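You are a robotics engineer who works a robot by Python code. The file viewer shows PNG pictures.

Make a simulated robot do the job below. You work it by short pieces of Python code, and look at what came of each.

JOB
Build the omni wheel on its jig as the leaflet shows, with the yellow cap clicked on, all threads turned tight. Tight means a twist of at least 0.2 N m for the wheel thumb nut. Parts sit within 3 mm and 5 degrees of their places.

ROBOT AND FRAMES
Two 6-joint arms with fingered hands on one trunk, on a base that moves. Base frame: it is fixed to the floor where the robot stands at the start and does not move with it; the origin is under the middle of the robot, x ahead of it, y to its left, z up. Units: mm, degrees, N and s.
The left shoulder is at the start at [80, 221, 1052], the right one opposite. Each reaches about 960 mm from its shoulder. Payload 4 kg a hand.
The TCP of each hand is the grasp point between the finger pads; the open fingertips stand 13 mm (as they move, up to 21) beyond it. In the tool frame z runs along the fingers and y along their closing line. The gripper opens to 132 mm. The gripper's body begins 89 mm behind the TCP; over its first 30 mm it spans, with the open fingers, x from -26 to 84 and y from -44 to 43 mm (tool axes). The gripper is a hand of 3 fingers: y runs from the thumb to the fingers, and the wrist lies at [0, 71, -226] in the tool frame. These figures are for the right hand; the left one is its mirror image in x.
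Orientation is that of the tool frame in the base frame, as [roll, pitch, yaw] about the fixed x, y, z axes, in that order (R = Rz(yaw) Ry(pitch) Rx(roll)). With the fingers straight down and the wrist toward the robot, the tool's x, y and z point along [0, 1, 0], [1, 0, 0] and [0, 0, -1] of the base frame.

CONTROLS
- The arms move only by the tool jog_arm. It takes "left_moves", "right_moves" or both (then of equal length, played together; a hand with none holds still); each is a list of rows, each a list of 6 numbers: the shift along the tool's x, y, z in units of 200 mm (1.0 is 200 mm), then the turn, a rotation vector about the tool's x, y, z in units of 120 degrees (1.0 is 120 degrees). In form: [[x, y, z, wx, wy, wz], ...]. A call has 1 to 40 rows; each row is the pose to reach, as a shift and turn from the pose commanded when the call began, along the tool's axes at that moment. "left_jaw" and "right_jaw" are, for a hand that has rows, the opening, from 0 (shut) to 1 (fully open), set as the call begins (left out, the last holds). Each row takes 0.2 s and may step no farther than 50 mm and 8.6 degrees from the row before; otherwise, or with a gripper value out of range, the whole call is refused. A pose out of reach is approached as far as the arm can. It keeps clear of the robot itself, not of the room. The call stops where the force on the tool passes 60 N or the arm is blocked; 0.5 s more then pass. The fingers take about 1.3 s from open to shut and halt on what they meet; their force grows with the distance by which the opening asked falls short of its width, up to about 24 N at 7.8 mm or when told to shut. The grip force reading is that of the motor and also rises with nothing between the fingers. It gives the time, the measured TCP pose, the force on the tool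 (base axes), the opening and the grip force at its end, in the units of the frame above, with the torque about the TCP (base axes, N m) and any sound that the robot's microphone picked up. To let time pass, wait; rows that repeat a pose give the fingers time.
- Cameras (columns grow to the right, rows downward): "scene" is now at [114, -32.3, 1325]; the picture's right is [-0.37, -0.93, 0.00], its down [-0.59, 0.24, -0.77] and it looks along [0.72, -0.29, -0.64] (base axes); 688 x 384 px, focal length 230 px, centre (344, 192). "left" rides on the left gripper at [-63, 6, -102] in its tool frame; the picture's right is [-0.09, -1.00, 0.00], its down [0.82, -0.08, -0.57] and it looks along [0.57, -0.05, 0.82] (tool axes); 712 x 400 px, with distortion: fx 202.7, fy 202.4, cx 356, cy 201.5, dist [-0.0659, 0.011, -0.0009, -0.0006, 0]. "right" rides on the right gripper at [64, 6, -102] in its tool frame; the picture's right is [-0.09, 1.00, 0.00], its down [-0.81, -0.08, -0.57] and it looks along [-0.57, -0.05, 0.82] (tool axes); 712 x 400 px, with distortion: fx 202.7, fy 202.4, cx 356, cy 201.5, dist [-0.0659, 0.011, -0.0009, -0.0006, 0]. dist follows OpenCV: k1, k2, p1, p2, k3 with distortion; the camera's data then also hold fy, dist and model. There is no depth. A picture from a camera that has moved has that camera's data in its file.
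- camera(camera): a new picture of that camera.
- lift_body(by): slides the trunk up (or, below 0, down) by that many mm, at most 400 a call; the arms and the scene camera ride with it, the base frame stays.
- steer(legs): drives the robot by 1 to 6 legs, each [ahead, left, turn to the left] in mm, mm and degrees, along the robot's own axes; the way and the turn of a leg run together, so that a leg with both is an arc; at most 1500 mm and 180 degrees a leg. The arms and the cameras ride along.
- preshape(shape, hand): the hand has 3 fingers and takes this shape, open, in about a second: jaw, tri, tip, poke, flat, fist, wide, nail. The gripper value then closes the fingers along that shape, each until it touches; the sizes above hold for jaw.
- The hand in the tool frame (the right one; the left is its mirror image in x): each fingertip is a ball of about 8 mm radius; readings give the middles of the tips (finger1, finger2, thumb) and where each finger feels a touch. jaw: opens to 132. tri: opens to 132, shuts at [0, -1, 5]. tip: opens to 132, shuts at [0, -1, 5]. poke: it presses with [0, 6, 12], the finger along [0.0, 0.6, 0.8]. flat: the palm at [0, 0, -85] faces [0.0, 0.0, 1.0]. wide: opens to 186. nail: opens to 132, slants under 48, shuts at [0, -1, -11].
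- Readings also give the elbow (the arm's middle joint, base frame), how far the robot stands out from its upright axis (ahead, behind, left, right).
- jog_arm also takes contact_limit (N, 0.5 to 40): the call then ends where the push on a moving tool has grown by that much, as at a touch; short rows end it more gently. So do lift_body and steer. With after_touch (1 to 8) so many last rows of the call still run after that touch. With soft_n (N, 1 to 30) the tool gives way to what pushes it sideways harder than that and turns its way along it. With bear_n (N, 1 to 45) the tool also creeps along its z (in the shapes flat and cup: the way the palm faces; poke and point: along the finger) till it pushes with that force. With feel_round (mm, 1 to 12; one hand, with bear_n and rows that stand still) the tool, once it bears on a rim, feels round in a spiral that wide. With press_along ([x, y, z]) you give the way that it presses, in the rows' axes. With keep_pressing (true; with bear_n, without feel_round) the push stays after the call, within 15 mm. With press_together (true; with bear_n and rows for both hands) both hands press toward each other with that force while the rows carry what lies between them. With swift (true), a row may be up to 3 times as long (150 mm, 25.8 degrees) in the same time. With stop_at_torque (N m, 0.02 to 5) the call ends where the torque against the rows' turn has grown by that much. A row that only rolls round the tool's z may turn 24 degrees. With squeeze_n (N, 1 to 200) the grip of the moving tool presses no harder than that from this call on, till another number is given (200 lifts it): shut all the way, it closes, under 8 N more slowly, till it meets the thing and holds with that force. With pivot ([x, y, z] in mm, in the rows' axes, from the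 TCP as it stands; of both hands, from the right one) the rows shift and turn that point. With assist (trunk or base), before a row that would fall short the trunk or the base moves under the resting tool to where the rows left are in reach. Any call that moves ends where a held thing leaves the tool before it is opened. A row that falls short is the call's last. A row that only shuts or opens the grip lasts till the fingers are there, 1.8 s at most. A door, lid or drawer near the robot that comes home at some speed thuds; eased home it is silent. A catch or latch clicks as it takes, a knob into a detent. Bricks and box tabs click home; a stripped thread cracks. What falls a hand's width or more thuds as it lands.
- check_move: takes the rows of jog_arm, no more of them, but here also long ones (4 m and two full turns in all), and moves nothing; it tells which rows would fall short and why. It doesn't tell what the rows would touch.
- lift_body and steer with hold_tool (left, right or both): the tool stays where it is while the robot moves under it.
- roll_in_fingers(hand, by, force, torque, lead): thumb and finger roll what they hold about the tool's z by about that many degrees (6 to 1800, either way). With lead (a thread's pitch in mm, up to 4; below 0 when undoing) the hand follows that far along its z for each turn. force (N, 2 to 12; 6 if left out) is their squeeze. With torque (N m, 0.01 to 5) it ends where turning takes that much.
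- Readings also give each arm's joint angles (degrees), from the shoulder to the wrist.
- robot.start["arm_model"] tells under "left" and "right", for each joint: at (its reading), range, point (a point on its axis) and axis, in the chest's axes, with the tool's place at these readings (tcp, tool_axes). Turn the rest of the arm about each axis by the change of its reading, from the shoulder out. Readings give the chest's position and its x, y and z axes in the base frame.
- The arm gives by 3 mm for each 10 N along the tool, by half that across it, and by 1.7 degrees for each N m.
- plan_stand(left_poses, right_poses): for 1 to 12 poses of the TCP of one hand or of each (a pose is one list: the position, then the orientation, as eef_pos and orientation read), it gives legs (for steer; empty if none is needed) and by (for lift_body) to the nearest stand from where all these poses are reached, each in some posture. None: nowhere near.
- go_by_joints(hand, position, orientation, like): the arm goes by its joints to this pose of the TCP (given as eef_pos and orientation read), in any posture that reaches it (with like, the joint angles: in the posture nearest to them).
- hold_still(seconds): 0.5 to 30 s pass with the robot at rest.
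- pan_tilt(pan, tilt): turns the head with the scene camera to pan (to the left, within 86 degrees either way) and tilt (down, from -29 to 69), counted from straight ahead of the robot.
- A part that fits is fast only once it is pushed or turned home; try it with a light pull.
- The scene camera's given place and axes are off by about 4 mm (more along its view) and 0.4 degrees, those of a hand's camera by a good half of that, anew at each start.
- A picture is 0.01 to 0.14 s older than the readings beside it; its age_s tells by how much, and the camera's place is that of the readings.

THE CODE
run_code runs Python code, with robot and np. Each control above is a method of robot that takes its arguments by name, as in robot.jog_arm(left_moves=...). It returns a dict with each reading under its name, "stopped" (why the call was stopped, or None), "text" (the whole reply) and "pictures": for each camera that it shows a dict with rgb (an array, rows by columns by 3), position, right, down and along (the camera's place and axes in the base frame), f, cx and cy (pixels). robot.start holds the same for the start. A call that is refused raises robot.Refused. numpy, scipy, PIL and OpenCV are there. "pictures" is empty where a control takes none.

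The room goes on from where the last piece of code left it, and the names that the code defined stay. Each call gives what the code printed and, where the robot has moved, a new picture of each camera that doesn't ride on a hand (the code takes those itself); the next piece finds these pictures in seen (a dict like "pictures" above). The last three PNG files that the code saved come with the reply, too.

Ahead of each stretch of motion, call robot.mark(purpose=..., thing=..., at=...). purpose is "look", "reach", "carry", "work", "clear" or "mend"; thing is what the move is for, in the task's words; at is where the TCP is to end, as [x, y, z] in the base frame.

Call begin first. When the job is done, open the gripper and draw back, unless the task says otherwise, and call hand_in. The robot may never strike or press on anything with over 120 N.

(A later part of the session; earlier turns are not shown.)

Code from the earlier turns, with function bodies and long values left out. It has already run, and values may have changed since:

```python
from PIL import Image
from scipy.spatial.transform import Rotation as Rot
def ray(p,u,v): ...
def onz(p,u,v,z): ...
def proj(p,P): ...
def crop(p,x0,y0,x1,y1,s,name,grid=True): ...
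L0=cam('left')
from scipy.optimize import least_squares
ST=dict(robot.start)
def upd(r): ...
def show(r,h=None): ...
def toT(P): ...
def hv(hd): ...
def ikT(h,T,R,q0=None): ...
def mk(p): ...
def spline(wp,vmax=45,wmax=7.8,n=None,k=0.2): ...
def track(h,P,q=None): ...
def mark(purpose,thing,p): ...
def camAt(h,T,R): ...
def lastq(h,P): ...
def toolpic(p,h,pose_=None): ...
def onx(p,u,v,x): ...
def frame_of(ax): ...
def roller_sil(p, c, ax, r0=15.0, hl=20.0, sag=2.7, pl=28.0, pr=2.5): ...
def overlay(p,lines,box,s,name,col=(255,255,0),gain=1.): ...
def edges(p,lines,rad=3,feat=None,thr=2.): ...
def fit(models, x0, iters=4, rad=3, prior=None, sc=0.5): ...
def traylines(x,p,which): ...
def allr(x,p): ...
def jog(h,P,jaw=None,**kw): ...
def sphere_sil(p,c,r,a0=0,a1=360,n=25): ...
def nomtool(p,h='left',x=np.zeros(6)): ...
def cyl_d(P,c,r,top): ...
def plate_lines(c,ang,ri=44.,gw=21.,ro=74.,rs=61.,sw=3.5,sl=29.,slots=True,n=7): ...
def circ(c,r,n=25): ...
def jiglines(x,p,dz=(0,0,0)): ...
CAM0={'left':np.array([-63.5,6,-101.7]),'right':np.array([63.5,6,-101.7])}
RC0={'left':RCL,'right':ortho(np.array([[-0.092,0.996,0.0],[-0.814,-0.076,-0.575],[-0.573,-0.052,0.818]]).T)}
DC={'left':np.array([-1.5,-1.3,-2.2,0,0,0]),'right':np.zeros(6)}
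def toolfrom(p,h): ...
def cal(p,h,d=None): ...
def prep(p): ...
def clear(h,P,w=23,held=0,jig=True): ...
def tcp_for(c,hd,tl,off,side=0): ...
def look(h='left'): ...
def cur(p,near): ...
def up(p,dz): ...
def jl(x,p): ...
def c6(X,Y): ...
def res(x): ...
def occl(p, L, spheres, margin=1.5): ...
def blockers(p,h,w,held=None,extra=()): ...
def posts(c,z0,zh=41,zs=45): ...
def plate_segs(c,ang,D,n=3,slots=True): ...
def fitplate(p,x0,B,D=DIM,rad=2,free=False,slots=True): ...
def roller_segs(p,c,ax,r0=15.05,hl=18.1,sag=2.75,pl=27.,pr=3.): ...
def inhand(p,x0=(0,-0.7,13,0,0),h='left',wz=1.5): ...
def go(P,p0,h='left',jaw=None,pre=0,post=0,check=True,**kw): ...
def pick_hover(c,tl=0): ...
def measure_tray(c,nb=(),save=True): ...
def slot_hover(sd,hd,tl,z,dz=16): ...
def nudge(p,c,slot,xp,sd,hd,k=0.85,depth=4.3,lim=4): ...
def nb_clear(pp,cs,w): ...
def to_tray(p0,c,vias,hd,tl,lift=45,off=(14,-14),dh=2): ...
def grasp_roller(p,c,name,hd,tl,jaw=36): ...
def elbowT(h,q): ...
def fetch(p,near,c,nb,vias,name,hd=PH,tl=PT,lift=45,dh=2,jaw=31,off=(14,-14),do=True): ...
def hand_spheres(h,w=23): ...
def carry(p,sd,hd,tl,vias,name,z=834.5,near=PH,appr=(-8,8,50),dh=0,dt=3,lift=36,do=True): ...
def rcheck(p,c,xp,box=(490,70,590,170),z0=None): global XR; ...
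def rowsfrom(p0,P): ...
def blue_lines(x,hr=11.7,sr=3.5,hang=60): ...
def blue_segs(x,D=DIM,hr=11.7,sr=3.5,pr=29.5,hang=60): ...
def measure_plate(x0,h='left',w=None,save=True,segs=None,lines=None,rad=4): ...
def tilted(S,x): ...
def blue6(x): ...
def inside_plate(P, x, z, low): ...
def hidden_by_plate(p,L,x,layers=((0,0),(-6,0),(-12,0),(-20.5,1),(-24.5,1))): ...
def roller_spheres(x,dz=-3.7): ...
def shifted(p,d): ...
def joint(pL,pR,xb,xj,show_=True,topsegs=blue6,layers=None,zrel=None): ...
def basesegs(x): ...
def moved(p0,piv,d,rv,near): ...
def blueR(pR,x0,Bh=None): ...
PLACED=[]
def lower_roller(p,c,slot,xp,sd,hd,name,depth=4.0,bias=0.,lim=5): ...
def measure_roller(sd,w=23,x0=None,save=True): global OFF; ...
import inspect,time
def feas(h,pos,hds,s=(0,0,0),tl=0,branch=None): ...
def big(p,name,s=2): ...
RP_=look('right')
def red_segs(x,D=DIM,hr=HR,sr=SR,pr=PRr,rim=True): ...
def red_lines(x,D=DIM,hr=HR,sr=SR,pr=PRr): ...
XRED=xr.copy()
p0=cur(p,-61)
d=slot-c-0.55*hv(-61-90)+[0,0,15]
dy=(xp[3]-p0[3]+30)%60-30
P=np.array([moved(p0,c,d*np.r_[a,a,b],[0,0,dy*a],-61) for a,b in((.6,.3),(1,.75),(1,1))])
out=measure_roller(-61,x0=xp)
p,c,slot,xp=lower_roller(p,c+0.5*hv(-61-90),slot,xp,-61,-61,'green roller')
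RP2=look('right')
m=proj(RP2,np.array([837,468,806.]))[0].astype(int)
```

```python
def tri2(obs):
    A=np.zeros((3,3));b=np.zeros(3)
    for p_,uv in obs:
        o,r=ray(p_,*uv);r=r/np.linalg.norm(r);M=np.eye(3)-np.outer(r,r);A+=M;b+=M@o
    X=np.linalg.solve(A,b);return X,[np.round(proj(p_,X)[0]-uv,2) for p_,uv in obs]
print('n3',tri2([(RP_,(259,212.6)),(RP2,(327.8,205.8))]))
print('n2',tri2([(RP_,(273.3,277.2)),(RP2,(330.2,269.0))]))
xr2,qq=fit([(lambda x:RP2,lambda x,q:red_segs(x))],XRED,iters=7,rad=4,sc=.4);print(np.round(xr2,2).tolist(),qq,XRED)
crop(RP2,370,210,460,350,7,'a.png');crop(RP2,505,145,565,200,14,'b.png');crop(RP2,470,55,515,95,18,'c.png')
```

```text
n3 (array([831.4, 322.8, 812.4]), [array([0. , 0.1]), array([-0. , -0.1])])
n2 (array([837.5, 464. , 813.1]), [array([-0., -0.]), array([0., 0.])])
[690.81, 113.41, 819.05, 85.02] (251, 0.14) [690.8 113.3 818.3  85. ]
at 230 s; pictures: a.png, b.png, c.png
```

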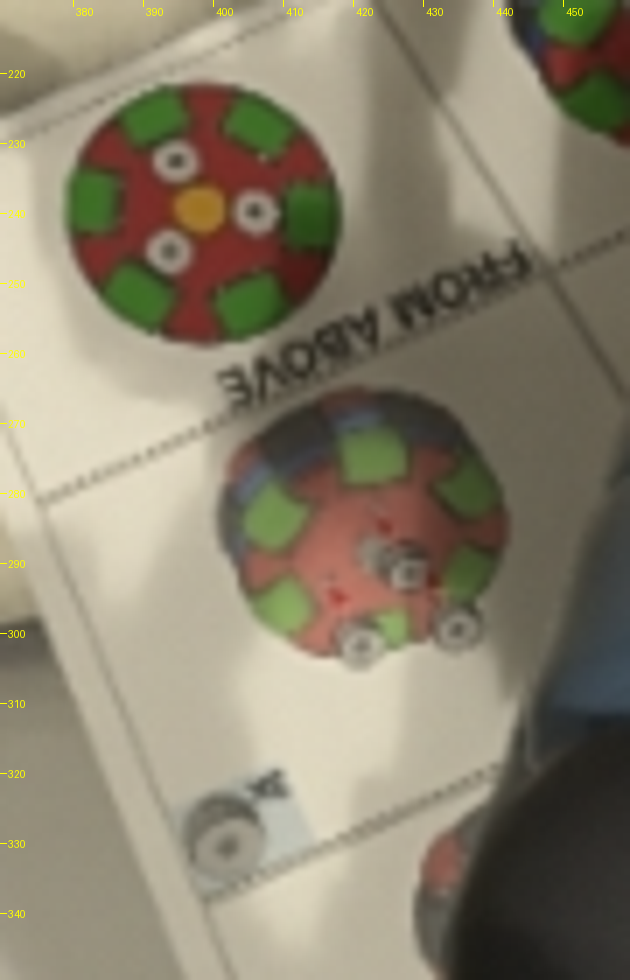

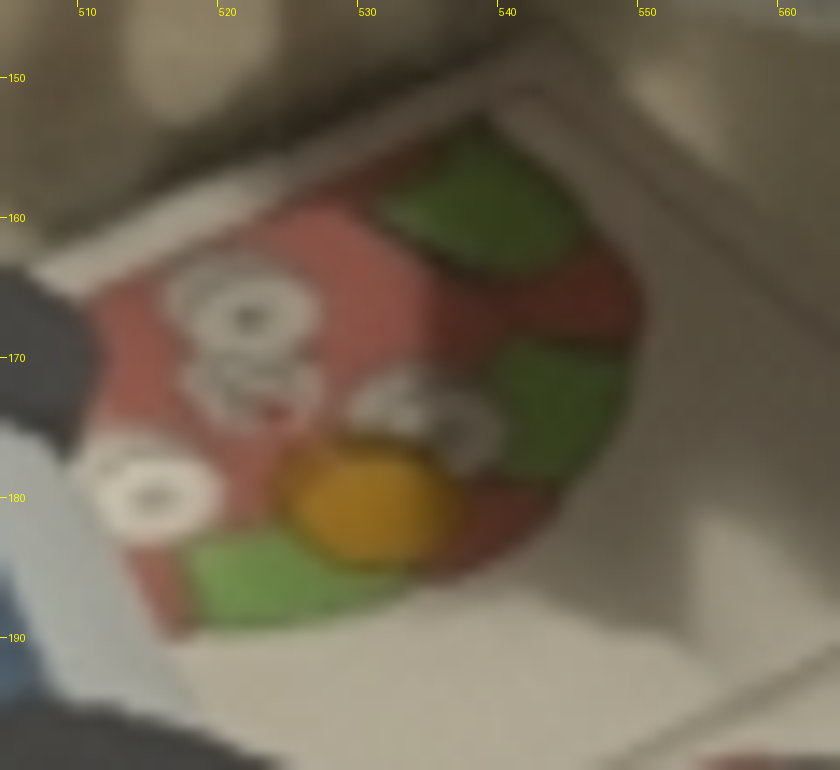

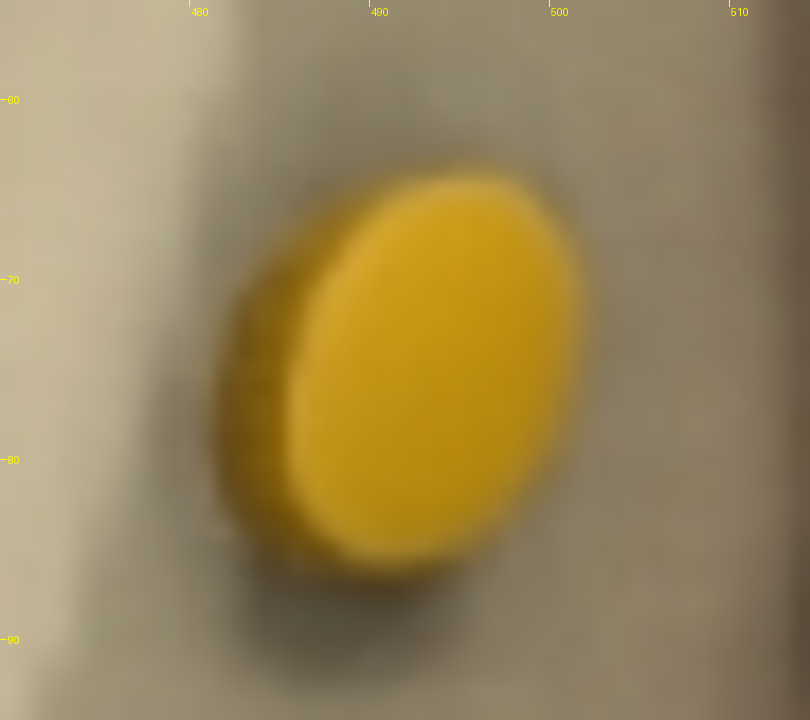

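```python
print(DC,CAM0,RC0['right'].round(3).tolist())
NUT={1:np.array([63,178,811.5]),2:np.array([837.5,464,813.]),3:np.array([831.4,322.8,812.5])}
print(tri2([(RP_,(642.3,111.8)),(L3t,proj(L3t,np.array([63,178,811.]))[0])]) if False else onz(RP_,642.3,111.8,812.5))
pR=cur(RP2,-85);print(pR)
for hd in (-170,-185,-200,-215,-230,-250,-270,-285):
    print(hd,[ (np.round(ikT('left',*mk(np.r_[pos,hd,0,0]),[40,-10,0,100,0,-110,(hd+180)*1.0-50])[0]).tolist(),) for pos in ([63,178,812],[63,178,850])],clear('left',np.r_[63,178,812,hd,0,0],44))
```

```text
{'left': array([-1.5, -1.3, -2.2,  0. ,  0. ,  0. ]), 'right': array([0., 0., 0., 0., 0., 0.])} {'left': array([ -63.5,    6. , -101.7]), 'right': array([  63.5,    6. , -101.7])} [[-0.092, -0.814, -0.573], [0.996, -0.076, -0.052], [-0.001, -0.575, 0.818]]
[ 59.4 179.7 812.5]
[ 822.   213.8 1002.3  -85.2  -12.3   -7. ]
-170 [([42.0, 6.0, 0.0, 64.0, -21.0, -105.0, -31.0],), ([42.0, 3.0, 0.0, 74.0, -21.0, -112.0, -34.0],)] {'wall': (-5.3, 0)}
-185 [([40.0, 4.0, 0.0, 67.0, -27.0, -100.0, -42.0],), ([40.0, 2.0, 0.0, 76.0, -28.0, -107.0, -46.0],)] {'wall': (13.2, 0)}
-200 [([38.0, 2.0, 0.0, 70.0, -33.0, -94.0, -54.0],), ([38.0, -1.0, 0.0, 79.0, -34.0, -100.0, -57.0],)] {'wall': (24.7, 0)}
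-215 [([37.0, -1.0, 0.0, 73.0, -38.0, -87.0, -64.0],), ([37.0, -3.0, 0.0, 82.0, -38.0, -93.0, -69.0],)] {'wall': (25.9, 0)}
-230 [([36.0, -4.0, 0.0, 76.0, -41.0, -79.0, -75.0],), ([36.0, -6.0, 0.0, 85.0, -40.0, -84.0, -80.0],)] {'wall': (23.4, 0)}
-250 [([37.0, -8.0, 0.0, 79.0, -43.0, -66.0, -90.0],), ([37.0, -10.0, 0.0, 88.0, -41.0, -71.0, -95.0],)] {'wall': (14.9, 0)}
-270 [([39.0, -11.0, 0.0, 82.0, -40.0, -51.0, -109.0],), ([39.0, -13.0, 0.0, 91.0, -37.0, -57.0, -114.0],)] {'wall': (11.9, 0)}
-285 [([42.0, -13.0, 0.0, 84.0, -33.0, -41.0, -127.0],), ([42.0, -15.0, 0.0, 93.0, -29.0, -47.0, -132.0],)] {'wall': (13.6, 0)}
at 230 s; pictures: none, as the robot has not moved
```

```python
NUT[1]=np.array([60.5,178.5,811.5])
XRED=np.array([690.8,113.3,818.7,85.0])
def go2(PL,pL,PR,pR,jl=None,jr=None,pre=0,do=True,**kw):
    rl=[[0.]*6]*pre+rowsfrom(pL,PL);rr=rowsfrom(pR,PR)
    n=max(len(rl),len(rr));rl+=[rl[-1]]*(n-len(rl));rr+=[rr[-1]]*(n-len(rr))
    txt=robot.check_move(left_moves=rl,right_moves=rr)['text']
    if 'every row is in reach' not in txt or 'short' in txt or not do: print(txt);return None
    a=dict(left_moves=rl,right_moves=rr)
    if jl is not None:a['left_jaw']=jl
    if jr is not None:a['right_jaw']=jr
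    r=upd(robot.jog_arm(**a,**kw));show(r);return r
pL=cur(p,-61);hovL=np.r_[NUT[1][:2],850,-200,0,0]
PL=spline([pL,up(pL,32),[420,160,922,-88,-21,0],[270,165,915,-140,-16,0],[120,176,878,-186,-6,0],hovL],vmax=42,wmax=8.0)
Q,w=track('left',PL);print(len(PL),clear('left',PL[2:],32),w,min(elbowT('left',q)[0] for q in Q));print(np.c_[PL,Q])
hovR=np.r_[XRED[:2],862,-5,0,0]
PR=spline([pR,[745,160,935,-38,-6,-3],hovR],n=len(PL)+1)
Q,w=track('right',PR);print(len(PR),clear('right',PR,186),w);print(np.c_[PR,Q][::2])
go2(PL,pL,PR,pR,pre=1,do=False)
```

```text
21 {'wall': (22.2, 18), 'wheel': (35.8, 1), 'hub': (25.8, 3), 'stud': (20.2, 4)} 1.0313263500098837 252.48834309735196
[[ 494.   169.2  885.4  -61.1  -21.8    0.1  -42.8  -12.1    0.    98.1    5.9  -68.8  160.5]
 [ 490.1  168.5  909.7  -62.5  -21.8    0.1  -42.4  -13.2    0.   103.1    6.4  -72.9  159. ]
 [ 468.9  165.   917.2  -70.3  -21.6    0.1  -39.9  -16.1    0.   106.8    9.5  -74.9  148.6]
 [ 447.6  162.   920.4  -78.1  -21.4    0.   -37.   -18.8    0.   109.5   12.5  -76.7  137.7]
 [ 426.1  160.1  921.9  -85.8  -21.1    0.   -33.4  -21.3    0.   111.6   15.2  -78.9  126.2]
 [ 404.3  160.1  921.9  -93.6  -20.7    0.   -28.7  -23.4    0.   113.    17.6  -81.6  113.9]
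 [ 382.4  160.5  921.4 -101.4  -20.2    0.   -23.2  -25.2    0.   114.1   19.5  -85.   101. ]
 [ 360.5  161.1  920.7 -109.1  -19.6    0.   -16.9  -26.5    0.   114.8   20.5  -89.2   87.5]
 [ 338.4  161.9  919.6 -116.9  -18.8    0.    -9.9  -27.3    0.   115.1   20.3  -94.1   73.5]
 [ 316.   162.9  918.3 -124.6  -17.9    0.    -2.6  -27.3    0.   114.9   18.9  -99.3   59.3]
 [ 293.1  163.9  916.7 -132.4  -17.     0.     4.7  -26.7    0.   114.3   16.  -104.4   44.8]
 [ 269.8  165.   915.  -140.1  -16.     0.    11.5  -25.4    0.   113.2   11.9 -108.9   30.3]
 [ 246.2  166.4  912.3 -147.8  -14.8    0.    17.6  -23.5    0.   111.5    6.7 -112.3   16. ]
 [ 222.7  168.1  908.  -155.5  -13.5    0.    22.6  -21.1    0.   109.     1.  -114.5    2.3]
 [ 198.8  170.2  902.2 -163.1  -12.     0.    26.8  -18.4    0.   106.    -5.  -115.   -10.7]
 [ 174.1  172.2  895.3 -170.7  -10.2    0.    30.1  -15.1    0.   102.1  -11.1 -114.9  -22.8]
 [ 148.4  174.2  887.3 -178.2   -8.3    0.    32.7  -11.8    0.    97.8  -17.1 -113.1  -33.7]
 [ 121.2  175.9  878.4 -185.7   -6.1    0.    35.    -8.5    0.    92.9  -22.7 -110.1  -43.5]
 [  91.7  177.3  866.  -193.    -3.3    0.    36.8   -4.7    0.    86.6  -28.3 -105.8  -51.7]
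 [  71.   178.1  855.4 -197.7   -1.1    0.    37.8   -1.9    0.    81.4  -31.9 -102.2  -55.9]
 [  60.5  178.5  850.  -200.     0.     0.    38.3   -0.5    0.    78.7  -33.7 -100.2  -57.7]]
22 {'red': (33.6, 21)} 9.841774668946615e-10
[[ 819.8  212.5 1001.   -83.9  -12.1   -6.9    9.1  -14.8    0.   119.4  151.   100.9   65. ]
 [ 808.9  205.6  993.7  -77.2  -11.4   -6.3    6.1  -17.2    0.   120.2  151.    97.    62.9]
 [ 795.8  197.   983.7  -69.1  -10.4   -5.7    2.4  -20.3    0.   120.8  151.    91.9   60.9]
 [ 782.6  188.   972.5  -61.    -9.4   -5.    -1.6  -23.4    0.   121.   151.    86.6   59.2]
 [ 769.5  178.5  960.2  -53.    -8.2   -4.3   -5.7  -26.4    0.   120.8  151.    80.9   58. ]
 [ 756.4  168.7  947.   -45.    -7.1   -3.6  -10.2  -29.2    0.   120.2  150.7   75.1   57.1]
 [ 743.3  158.6  933.1  -36.9   -5.8   -2.9  -14.8  -31.8    0.   119.1  150.2   69.2   56.7]
 [ 730.1  148.1  917.7  -28.9   -4.5   -2.2  -19.9  -34.1    0.   117.4  149.3   63.1   57. ]
 [ 717.   136.9  900.5  -20.9   -3.1   -1.5  -25.4  -36.     0.   115.1  147.8   57.    58.1]
 [ 703.9  125.3  881.8  -13.    -1.6   -0.7  -31.4  -37.5    0.   112.1  145.5   51.    60.4]
 [ 693.   115.3  865.4   -6.3   -0.3   -0.1  -36.9  -38.2    0.   109.1  142.8   46.3   63.4]]
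every row is in reach
left fingertips at the last pose, as now bent (base frame): [[840.0, 106.0, 844.0], [856.0, 123.0, 844.0], [821.0, 142.0, 845.0]]
right fingertips at the last pose, as now bent (base frame): [[432.0, -383.0, 856.0], [444.0, -362.0, 856.0], [566.0, -449.0, 858.0]]
at 230 s; pictures: scene
```

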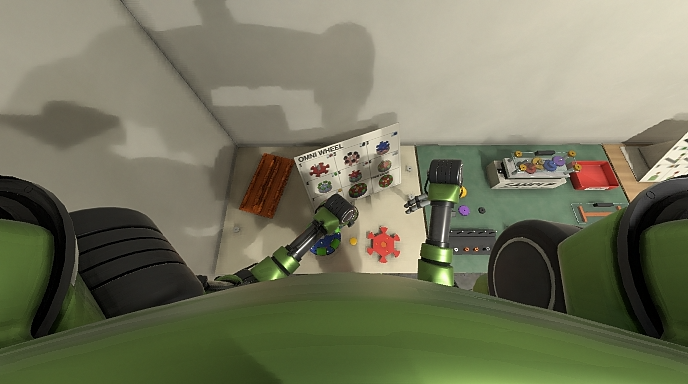

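```python
PL=spline([pL,up(pL,32),[420,160,920,-88,-22,0],[270,165,903,-140,-19,0],[120,176,870,-186,-8,0],hovL],vmax=42,wmax=8.0)
Q,w=track('left',PL);cl=clear('left',PL[2:],32);print(len(PL),cl,w,Q.min(0),Q.max(0))
PR=spline([pR,[745,160,935,-38,-6,-3],hovR],n=len(PL)+1)
if w<.5 and min(v[0] for v in cl.values())>15:
    mark('reach','red top plate and thumb nut',hovR)
    r=go2(PL,pL,PR,pR,jl=32/132,pre=1)
    if r and not r['stopped']:
        r=upd(robot.preshape(shape='wide',hand='right'));print(ST['right_fingertips'],ST['right_width'])
        r=upd(robot.preshape(shape='tip',hand='left'));print(ST['left_fingertips'],ST['left_width'],r['stopped'])
        time.sleep(.4)
        LN=look('left');RN=look('right');big(LN,'a.png');big(RN,'b.png')
        print(cur(LN,-200),cur(RN,-5))
```

```text
21 {'wall': (22.2, 18), 'wheel': (33.5, 4), 'hub': (23.4, 3), 'stud': (16.8, 4)} 3.6860766206709784e-11 [ -42.8  -27.9    0.    78.7  -33.7 -110.1  -57.7] [ 38.3  -0.5   0.  114.1  18.7 -68.8 160.5]
t 234.9 stopped None
left [834.4, 127.8, 848.2] [-179.9, 0.3, 44.3] F [-0.6, -0.2, 0.3] M [0.01, -0.01, 0.03] w 32.8 g 0.1 q [38.2, -0.7, 0.0, 78.9, -33.6, -100.3, -57.7]
right [503.0, -410.6, 862.1] [180.0, -0.2, -120.8] F [-0.4, 0.3, -1.0] M [-0.01, -0.01, -0.02] w 132.0 g 0.1 q [-38.9, -38.6, 0.0, 108.6, 141.4, 45.8, 65.3]
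   >> ["left joints allow a turn about the tool's z of: [100.0, -40.0]", "right joints allow a turn about the tool's z of: [120.0, -10.0]"]
[[11.3, 102.5, -12.1], [-11.9, 102.5, -12.4], [-0.5, -102.7, -14.2]] 186.0
[[-11.6, 73.1, 5.9], [11.9, 72.4, 6.7], [-0.2, -74.3, 5.2]] 132.1 None
[  60.2  178.9  847.  -199.9    0.2    0.2] [690.8 113.4 862.8  -5.1   0.1  -0.1]
at 237 s; pictures: scene, a.png, b.png
```

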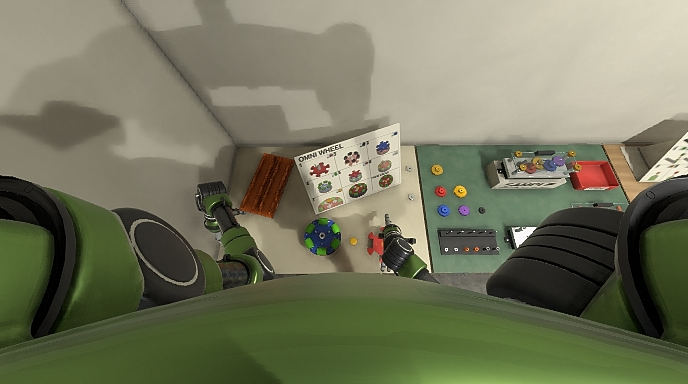

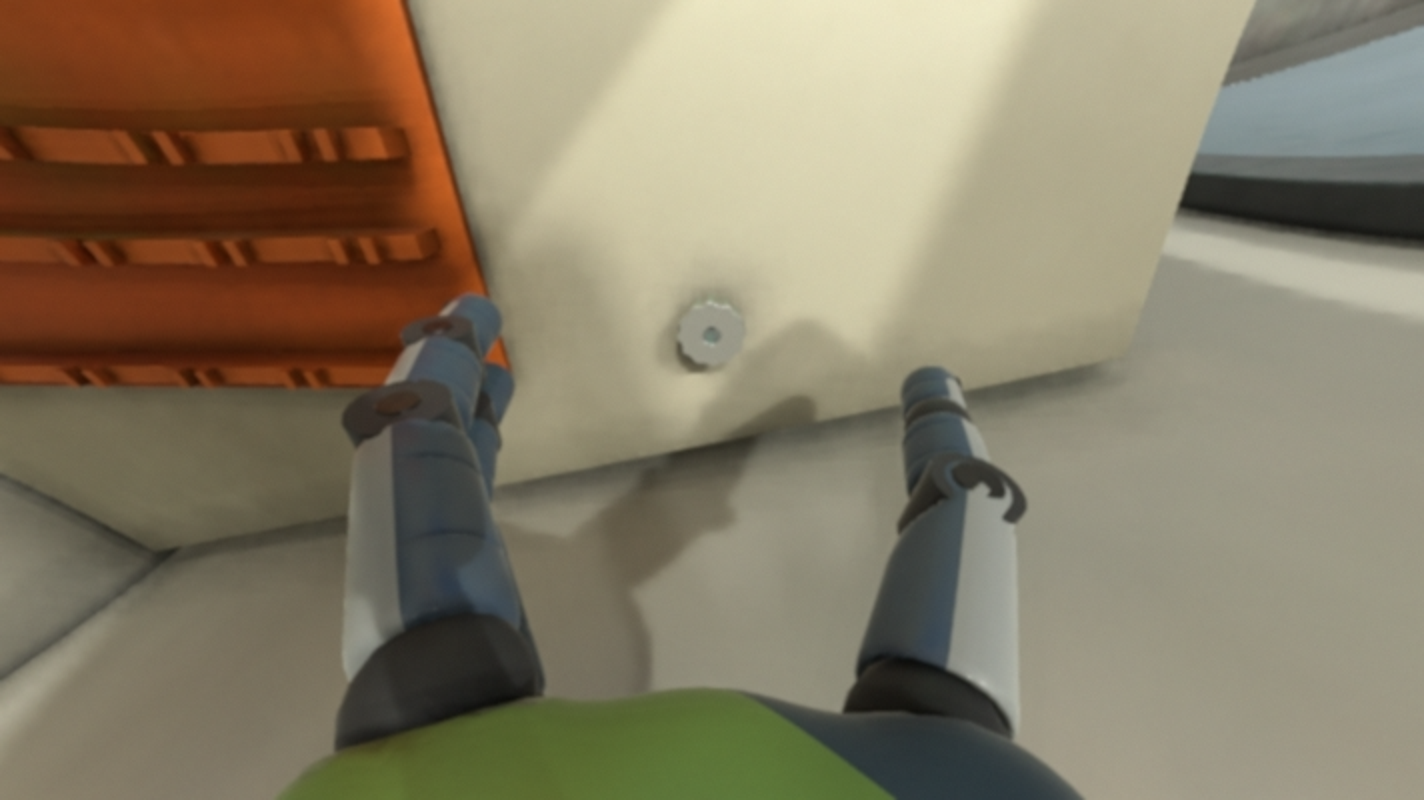

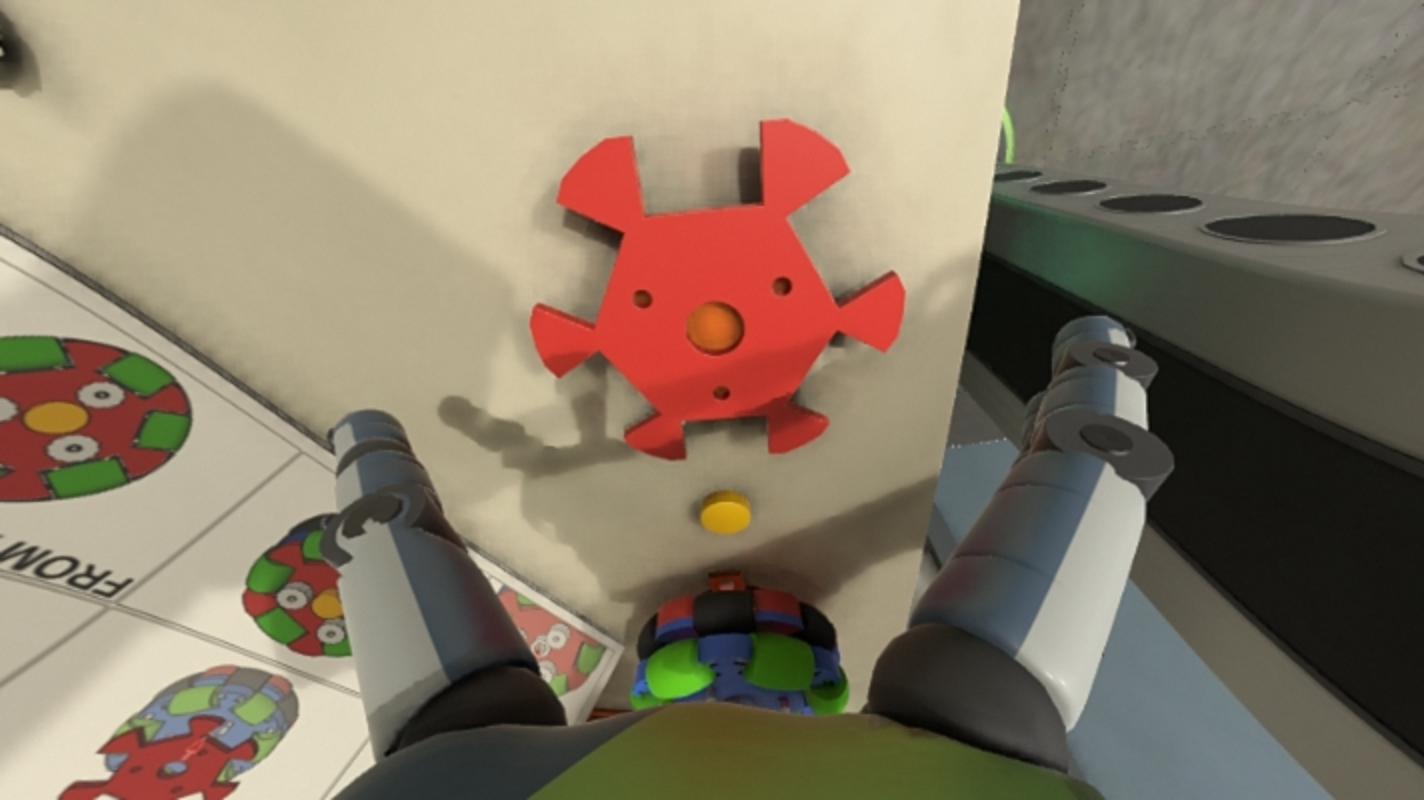

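```python
A=np.asarray(L0['rgb'])[:, ::-1].astype(np.uint8);Bm=np.asarray(RP2['rgb']).astype(np.uint8)
# flipped: x' = 711-x ; true mirror is 712-x
A2=np.asarray(255*(A/255.)**.6,np.uint8)
def pair(x0,y0,x1,y1,s):
    a=crop(A2,x0-1,y0,x1-1,y1,s,'t.png');b=crop(Bm,x0,y0,x1,y1,s,'t.png');im=Image.new('RGB',(a.width*2,a.height));im.paste(a,(0,0));im.paste(b,(a.width,0));return im
pair(180,175,270,285,7).save('a.png');pair(450,140,550,240,7).save('b.png')
print(robot.start['left_fingertips'],robot.start['right_fingertips'])
```

```text
[[-12.6, 73.8, 4.1], [12.1, 75.0, 5.1], [0.1, -74.6, 4.0]] [[11.7, 73.9, 5.2], [-12.3, 73.9, 4.7], [0.3, -74.7, 4.5]]
at 237 s; pictures: a.png, t.png, b.png
```

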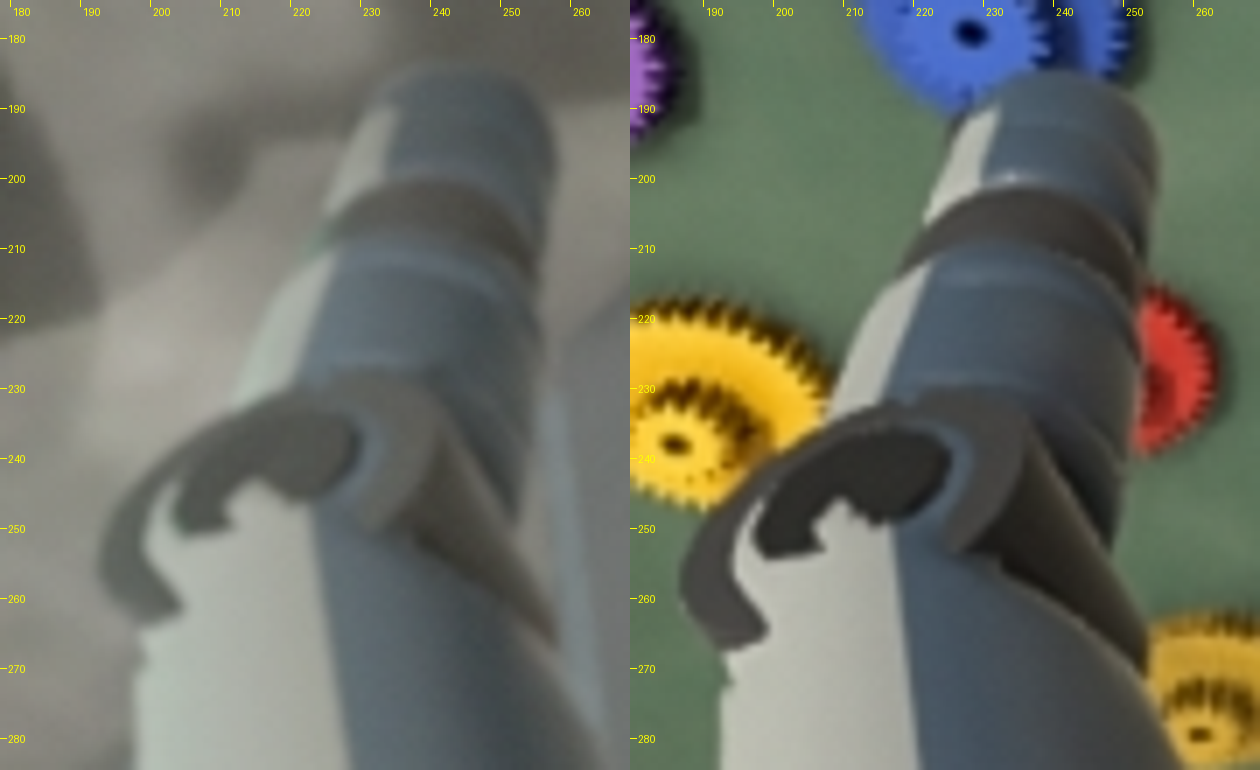

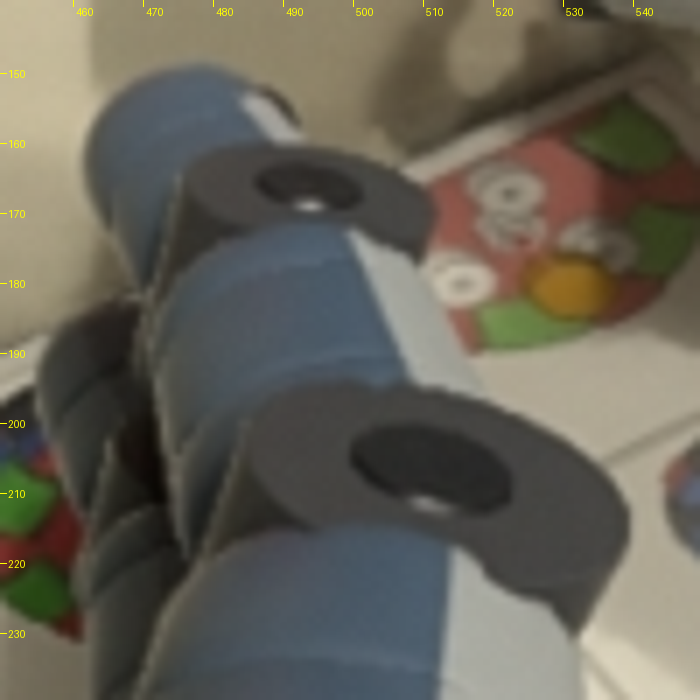

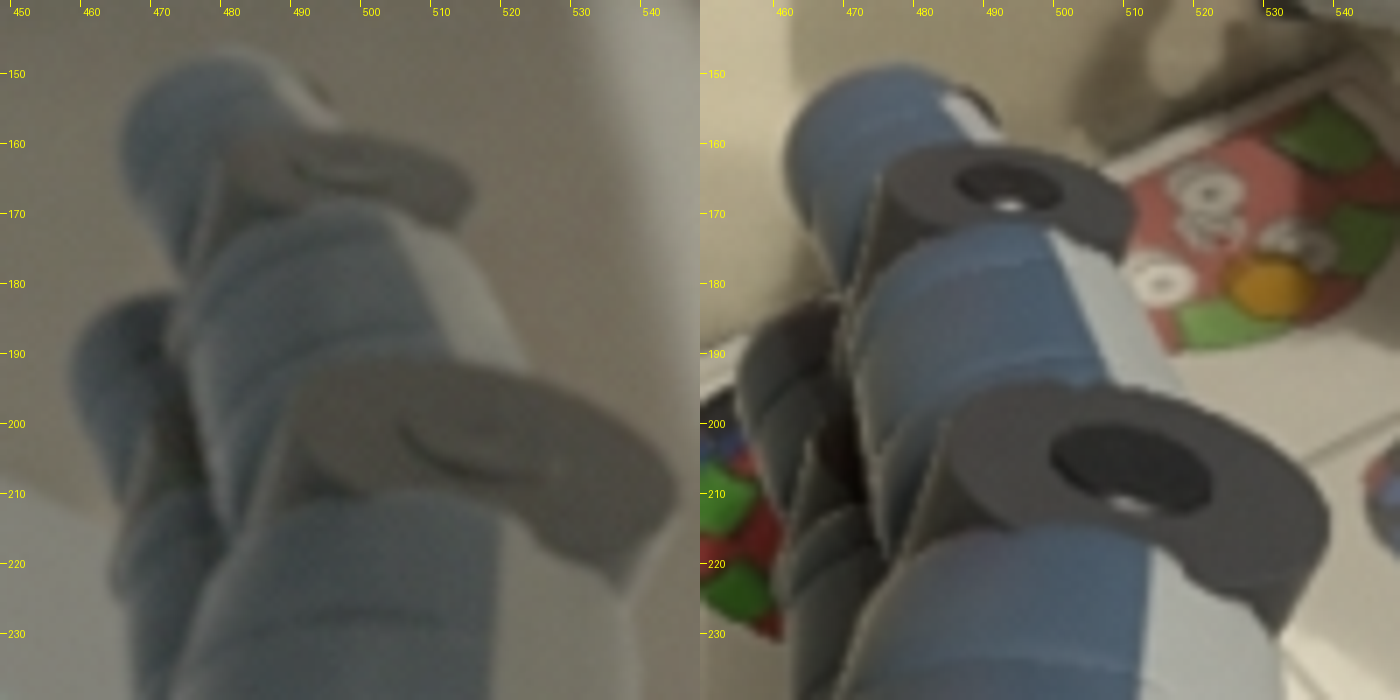

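```python
F=[((258.0,196),(255.0,197.3),127),((239.5,200.3),(236.5,201.5),108),((214.5,242.8),(209.5,245.5),84),((211.3,250.3),(207.2,253),82),((204.5,261.3),(199.2,264.5),78),((231.5,250),(226,253.3),80),
   ((465.5,160),(461.6,161.8),113),((516.2,167),(512,169.5),93),((545.2,210),(539.3,214.3),67),((519.7,213),(513.7,217.5),64),((458.5,192),(454.7,193.7),127)]
def toolcam(p,h,d):
    q={k:v for k,v in p.items() if k not in('_g',)};q['position']=CAM0[h]+d[:3];q['right'],q['down'],q['along']=(Rot.from_rotvec(np.radians(d[3:6])).as_matrix()@RC0[h]).T;return q
qL=toolcam(LN,'left',DC['left']);X3=[]
for a,b,dep in F:
    o,r=ray(qL,711-a[0],a[1]);X=o+r*dep/(r@qL['along']);X3.append(X*[-1,1,1])
X3=np.array(X3);uv=np.array([b for a,b,d in F])
for wr in (100,1.5):
    s=least_squares(lambda d:np.r_[(proj(toolcam(RN,'right',d),X3)-uv).ravel(),d[3:]*wr],np.zeros(6));print(s.x.round(2).tolist(),np.abs(s.fun[:-3]).mean().round(2))
for d in (np.zeros(6),np.r_[s.x[:3],0,0,0],s.x):
    o=[]
    for P_ in (RP_,RP2,RN):
        pc=cal(P_,'right',d);x,qq=fit([(lambda x:pc,lambda x,q:red_segs(x))],XRED,iters=6,rad=4,sc=.4);o.append((x.round(2).tolist(),qq[1]))
    print(o)
```

```text
[2.28, 1.24, -1.46, 0.0, -0.0, -0.0] 0.41
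[2.69, 0.89, -1.16, -0.07, -0.34, -0.17] 0.32
[([690.78, 113.29, 818.3, 84.98], 0.13), ([690.79, 113.41, 819.02, 85.02], 0.14), ([687.43, 113.02, 818.42, 84.91], 0.24)]
[([690.43, 110.72, 819.92, 84.99], 0.13), ([690.46, 110.84, 820.68, 85.02], 0.14), ([690.02, 111.89, 819.58, 84.91], 0.24)]
[([689.86, 112.5, 819.61, 85.1], 0.13), ([689.93, 112.48, 820.73, 85.2], 0.14), ([689.11, 111.57, 820.11, 85.08], 0.24)]
at 237 s; pictures: none, as the robot has not moved
```

```python
DC['right']=np.array([2.28,1.24,-1.46,0,0,0])
def C(p):
    h=p['hand'];pc=cal(p,h);pc['T'],pc['R']=toolfrom(p,h);return pc
pc=C(RN);XRED,qq=fit([(lambda x:pc,lambda x,q:red_segs(x))],XRED,iters=6,rad=4,sc=.4);print(XRED.round(2).tolist())
overlay(pc,red_lines(XRED)+[l-[0,0,4] for l in red_lines(XRED)[:0]],(255,50,465,275),5,'a.png')
crop(LN,330,142,380,192,18,'b.png');crop(RN,335,235,390,280,18,'c.png')
```

```text
[689.59, 111.58, 819.88, 84.9]
at 237 s; pictures: a.png, b.png, c.png
```

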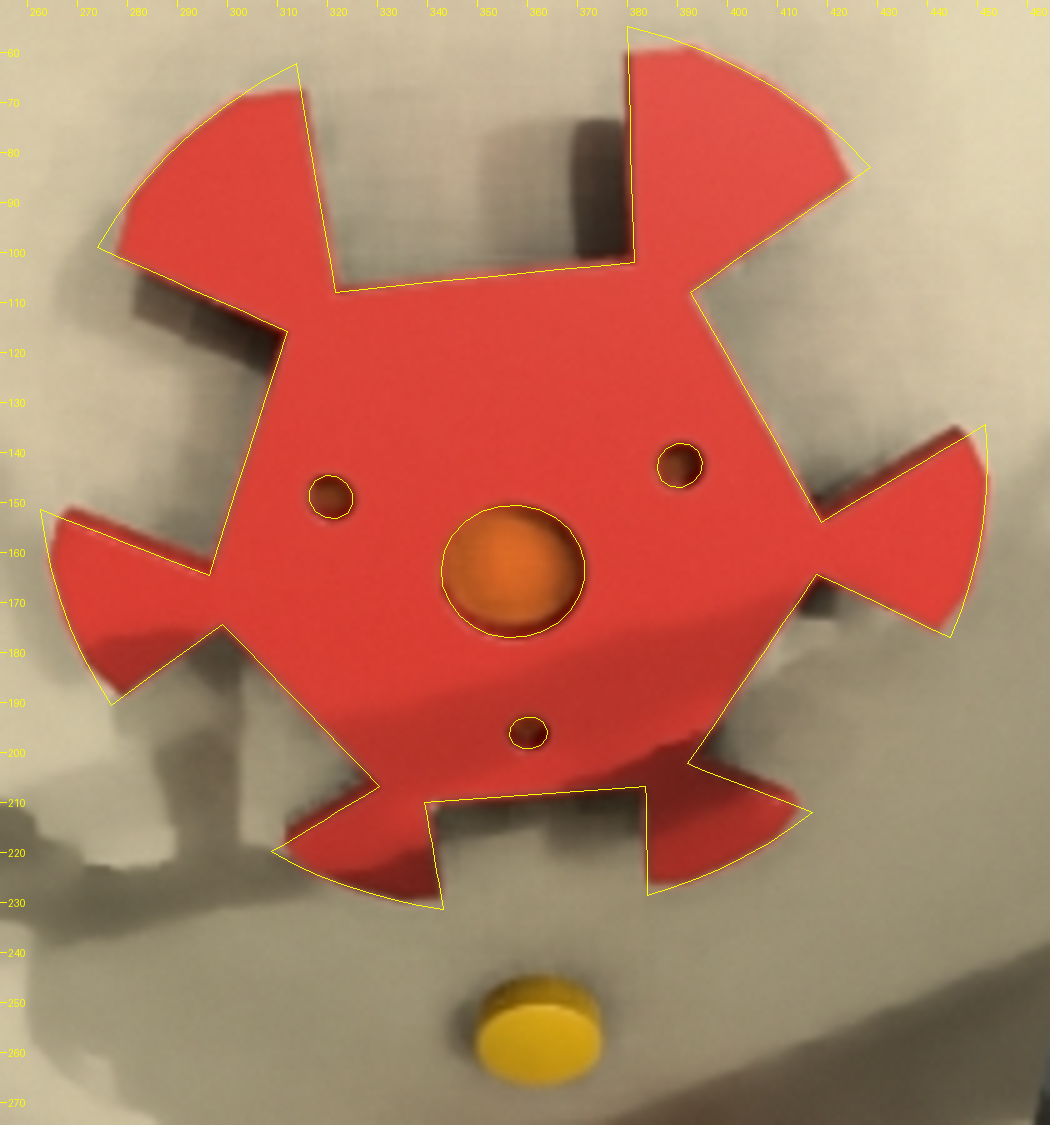

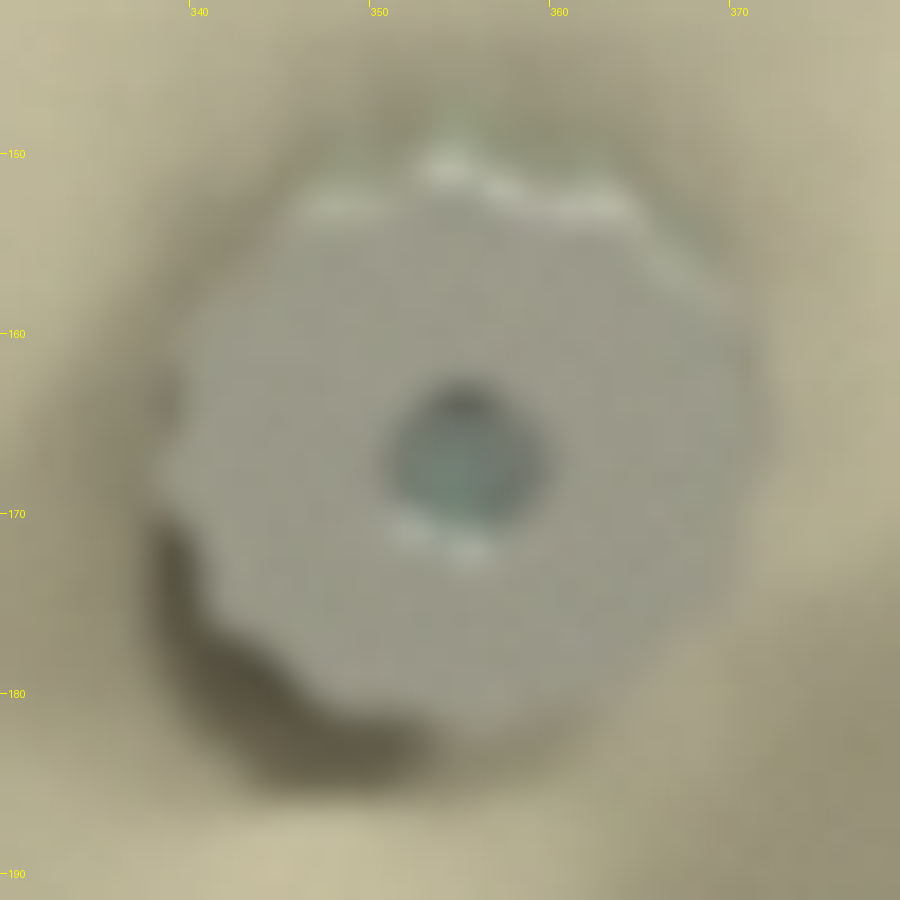

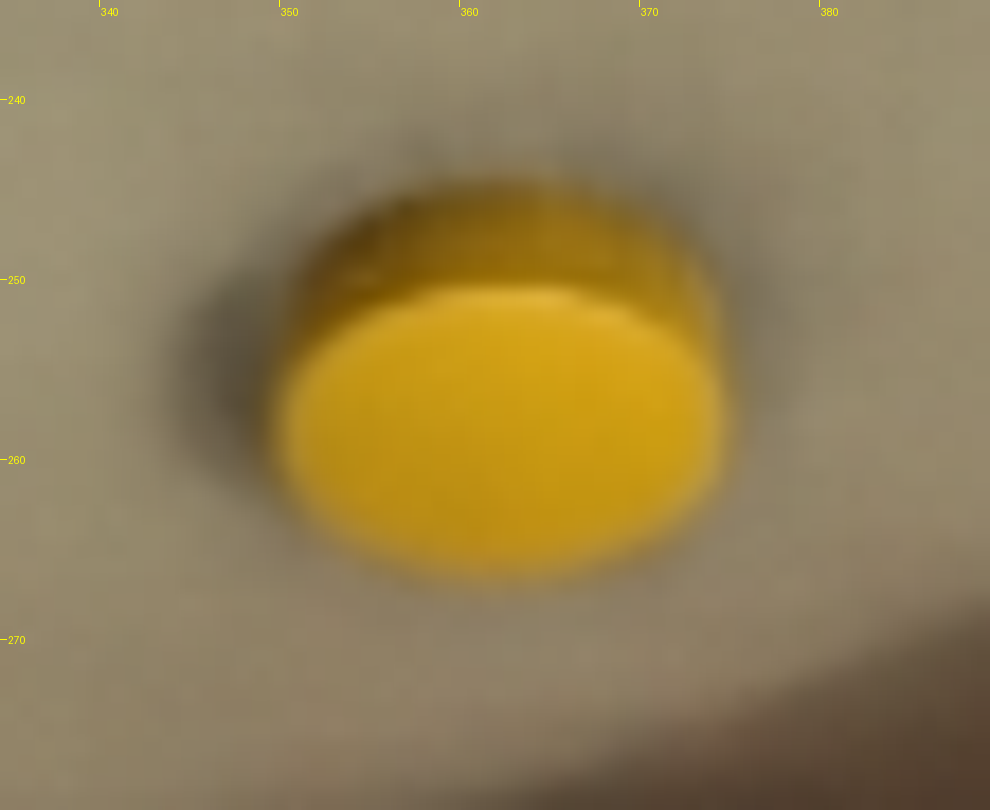

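```python
def arc(c,r,a0=0,a1=360,n=25): return np.array([np.asarray(c,float)+r*hv(a) for a in np.linspace(a0,a1,n)])
V=[C(P_) for P_ in (RP_,RP2,RN)]
x,qq=fit([((lambda x,v=v:v),lambda x,q:[arc(x[:3],x[3])]) for v in V],[565,127,810,14.5],iters=7,rad=3,sc=.4);print('cap',x.round(2),qq);XCAP=x
for v in V[2:]:
    for zb in (799,800,801,802): print(zb,proj(v,np.array([x[0]+x[3],x[1],zb])))
pc=C(LN)
for z in (811,812,813):
    c=onz(pc,355.3,167.0,z);print(z,c,np.linalg.norm(onz(pc,338.5,168.3,z)-onz(pc,372,165.6,z)),np.linalg.norm(onz(pc,351,167,z)-onz(pc,359.8,167,z)))
print('n3',tri2([(V[0],(259,212.6)),(V[1],(327.8,205.8))]))
print('n2',tri2([(V[0],(273.3,277.2)),(V[1],(330.2,269.0))]))
print('n1',tri2([(V[0],(642.3,111.8)),(pc,(355.3,167.0))]))
print(ST['left_eef_pos'],toT(ST['left_eef_pos']),cur(LN,-200))
```

```text
cap [564.6 127.2 809.6  14.7] (69, 0.14)
799 [[360.7 243.7]]
800 [[360.7 244.4]]
801 [[360.7 245. ]]
802 [[360.7 245.6]]
811 [ 58.7 178.4 811. ] 25.39059193045582 6.642089339616142
812 [ 59.2 178.2 812. ] 25.20937305672833 6.594683121099498
813 [ 59.7 178.1 813. ] 25.028154183000876 6.547276902582828
n3 (array([830.8, 320.7, 814.4]), [array([0. , 0.1]), array([-0. , -0.1])])
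n2 (array([836.8, 461.8, 815. ]), [array([-0., -0.]), array([0., 0.])])
n1 (array([ 60.8, 177.7, 815.4]), [array([-0. ,  0.1]), array([ 0.2, -0.1])])
[834.4, 127.6, 848.1] [ 61.5 178.3 848.1] [  60.2  178.9  847.  -199.9    0.2    0.2]
at 237 s; pictures: none, as the robot has not moved
```

```python
NUT={1:np.array([60.2,177.9,814.]),2:np.array([836.8,462.3,814.]),3:np.array([830.8,320.9,814.])}
pL=cur(LN,-200);pR=cur(RN,-5)
gL=np.r_[NUT[1][:2],815.3,-200,0,0];gR=np.r_[XRED[:2],821.0,XRED[3]-90,0,0]
fr_=((.7,.15),(1,.4),(1,.65),(1,.85),(1,1))
PL=np.array([pL+(gL-pL)*np.r_[a,a,b,a,a,a] for a,b in fr_]);PR=np.array([pR+(gR-pR)*np.r_[a,a,b,a,a,a] for a,b in fr_])
mark('reach','red top plate and thumb nut',gR)
r=go2(PL,pL,PR,pR,jl=38/132,jr=160/186,contact_limit=4)
time.sleep(.4);print(ST['left_fingertips'],ST['right_fingertips'])
LN2=look('left');RN2=look('right');print(cur(LN2,-200),cur(RN2,-5))
pc=C(RN2);x,qq=fit([(lambda x:pc,lambda x,q:red_segs(x,rim=False))],XRED,iters=6,rad=4,sc=.4);print(x.round(2).tolist(),qq,'in tool',pc['R'].T@(x[:3]-pc['T']))
overlay(pc,red_lines(x),(170,40,550,300),3,'a.png');crop(LN2,270,125,430,255,6.5,'b.png')
```

```text
t 239.1 stopped None
left [833.5, 128.7, 816.6] [179.7, 0.0, 44.5] F [0.1, 0.4, 0.4] M [0.02, 0.0, 0.03] w 35.8 g 0.1 q [38.7, 0.7, 0.0, 71.9, -33.1, -95.1, -54.7]
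right [502.1, -407.7, 820.2] [179.9, 0.3, -120.8] F [0.3, -0.6, 0.0] M [0.0, 0.01, -0.02] w 161.6 g 0.0 q [-39.5, -35.7, 0.0, 99.8, 137.5, 41.4, 71.5]
   >> ["left joints allow a turn about the tool's z of: [100.0, -240.0]", "right joints allow a turn about the tool's z of: [110.0, -10.0]"]
[[-12.0, 26.6, 4.6], [12.0, 26.9, 4.8], [-0.5, -26.8, 3.8]] [[11.5, 88.0, -3.5], [-12.1, 87.7, -4.1], [0.2, -88.5, -3.7]]
[  60.7  177.   817.2 -199.8   -0.3    0. ] [688.3 112.3 823.   -5.   -0.1   0.3]
[689.15, 112.13, 820.94, 84.93] (216, 0.24) in tool [0.9 0.1 2. ]
at 239 s; pictures: scene, a.png, b.png
```

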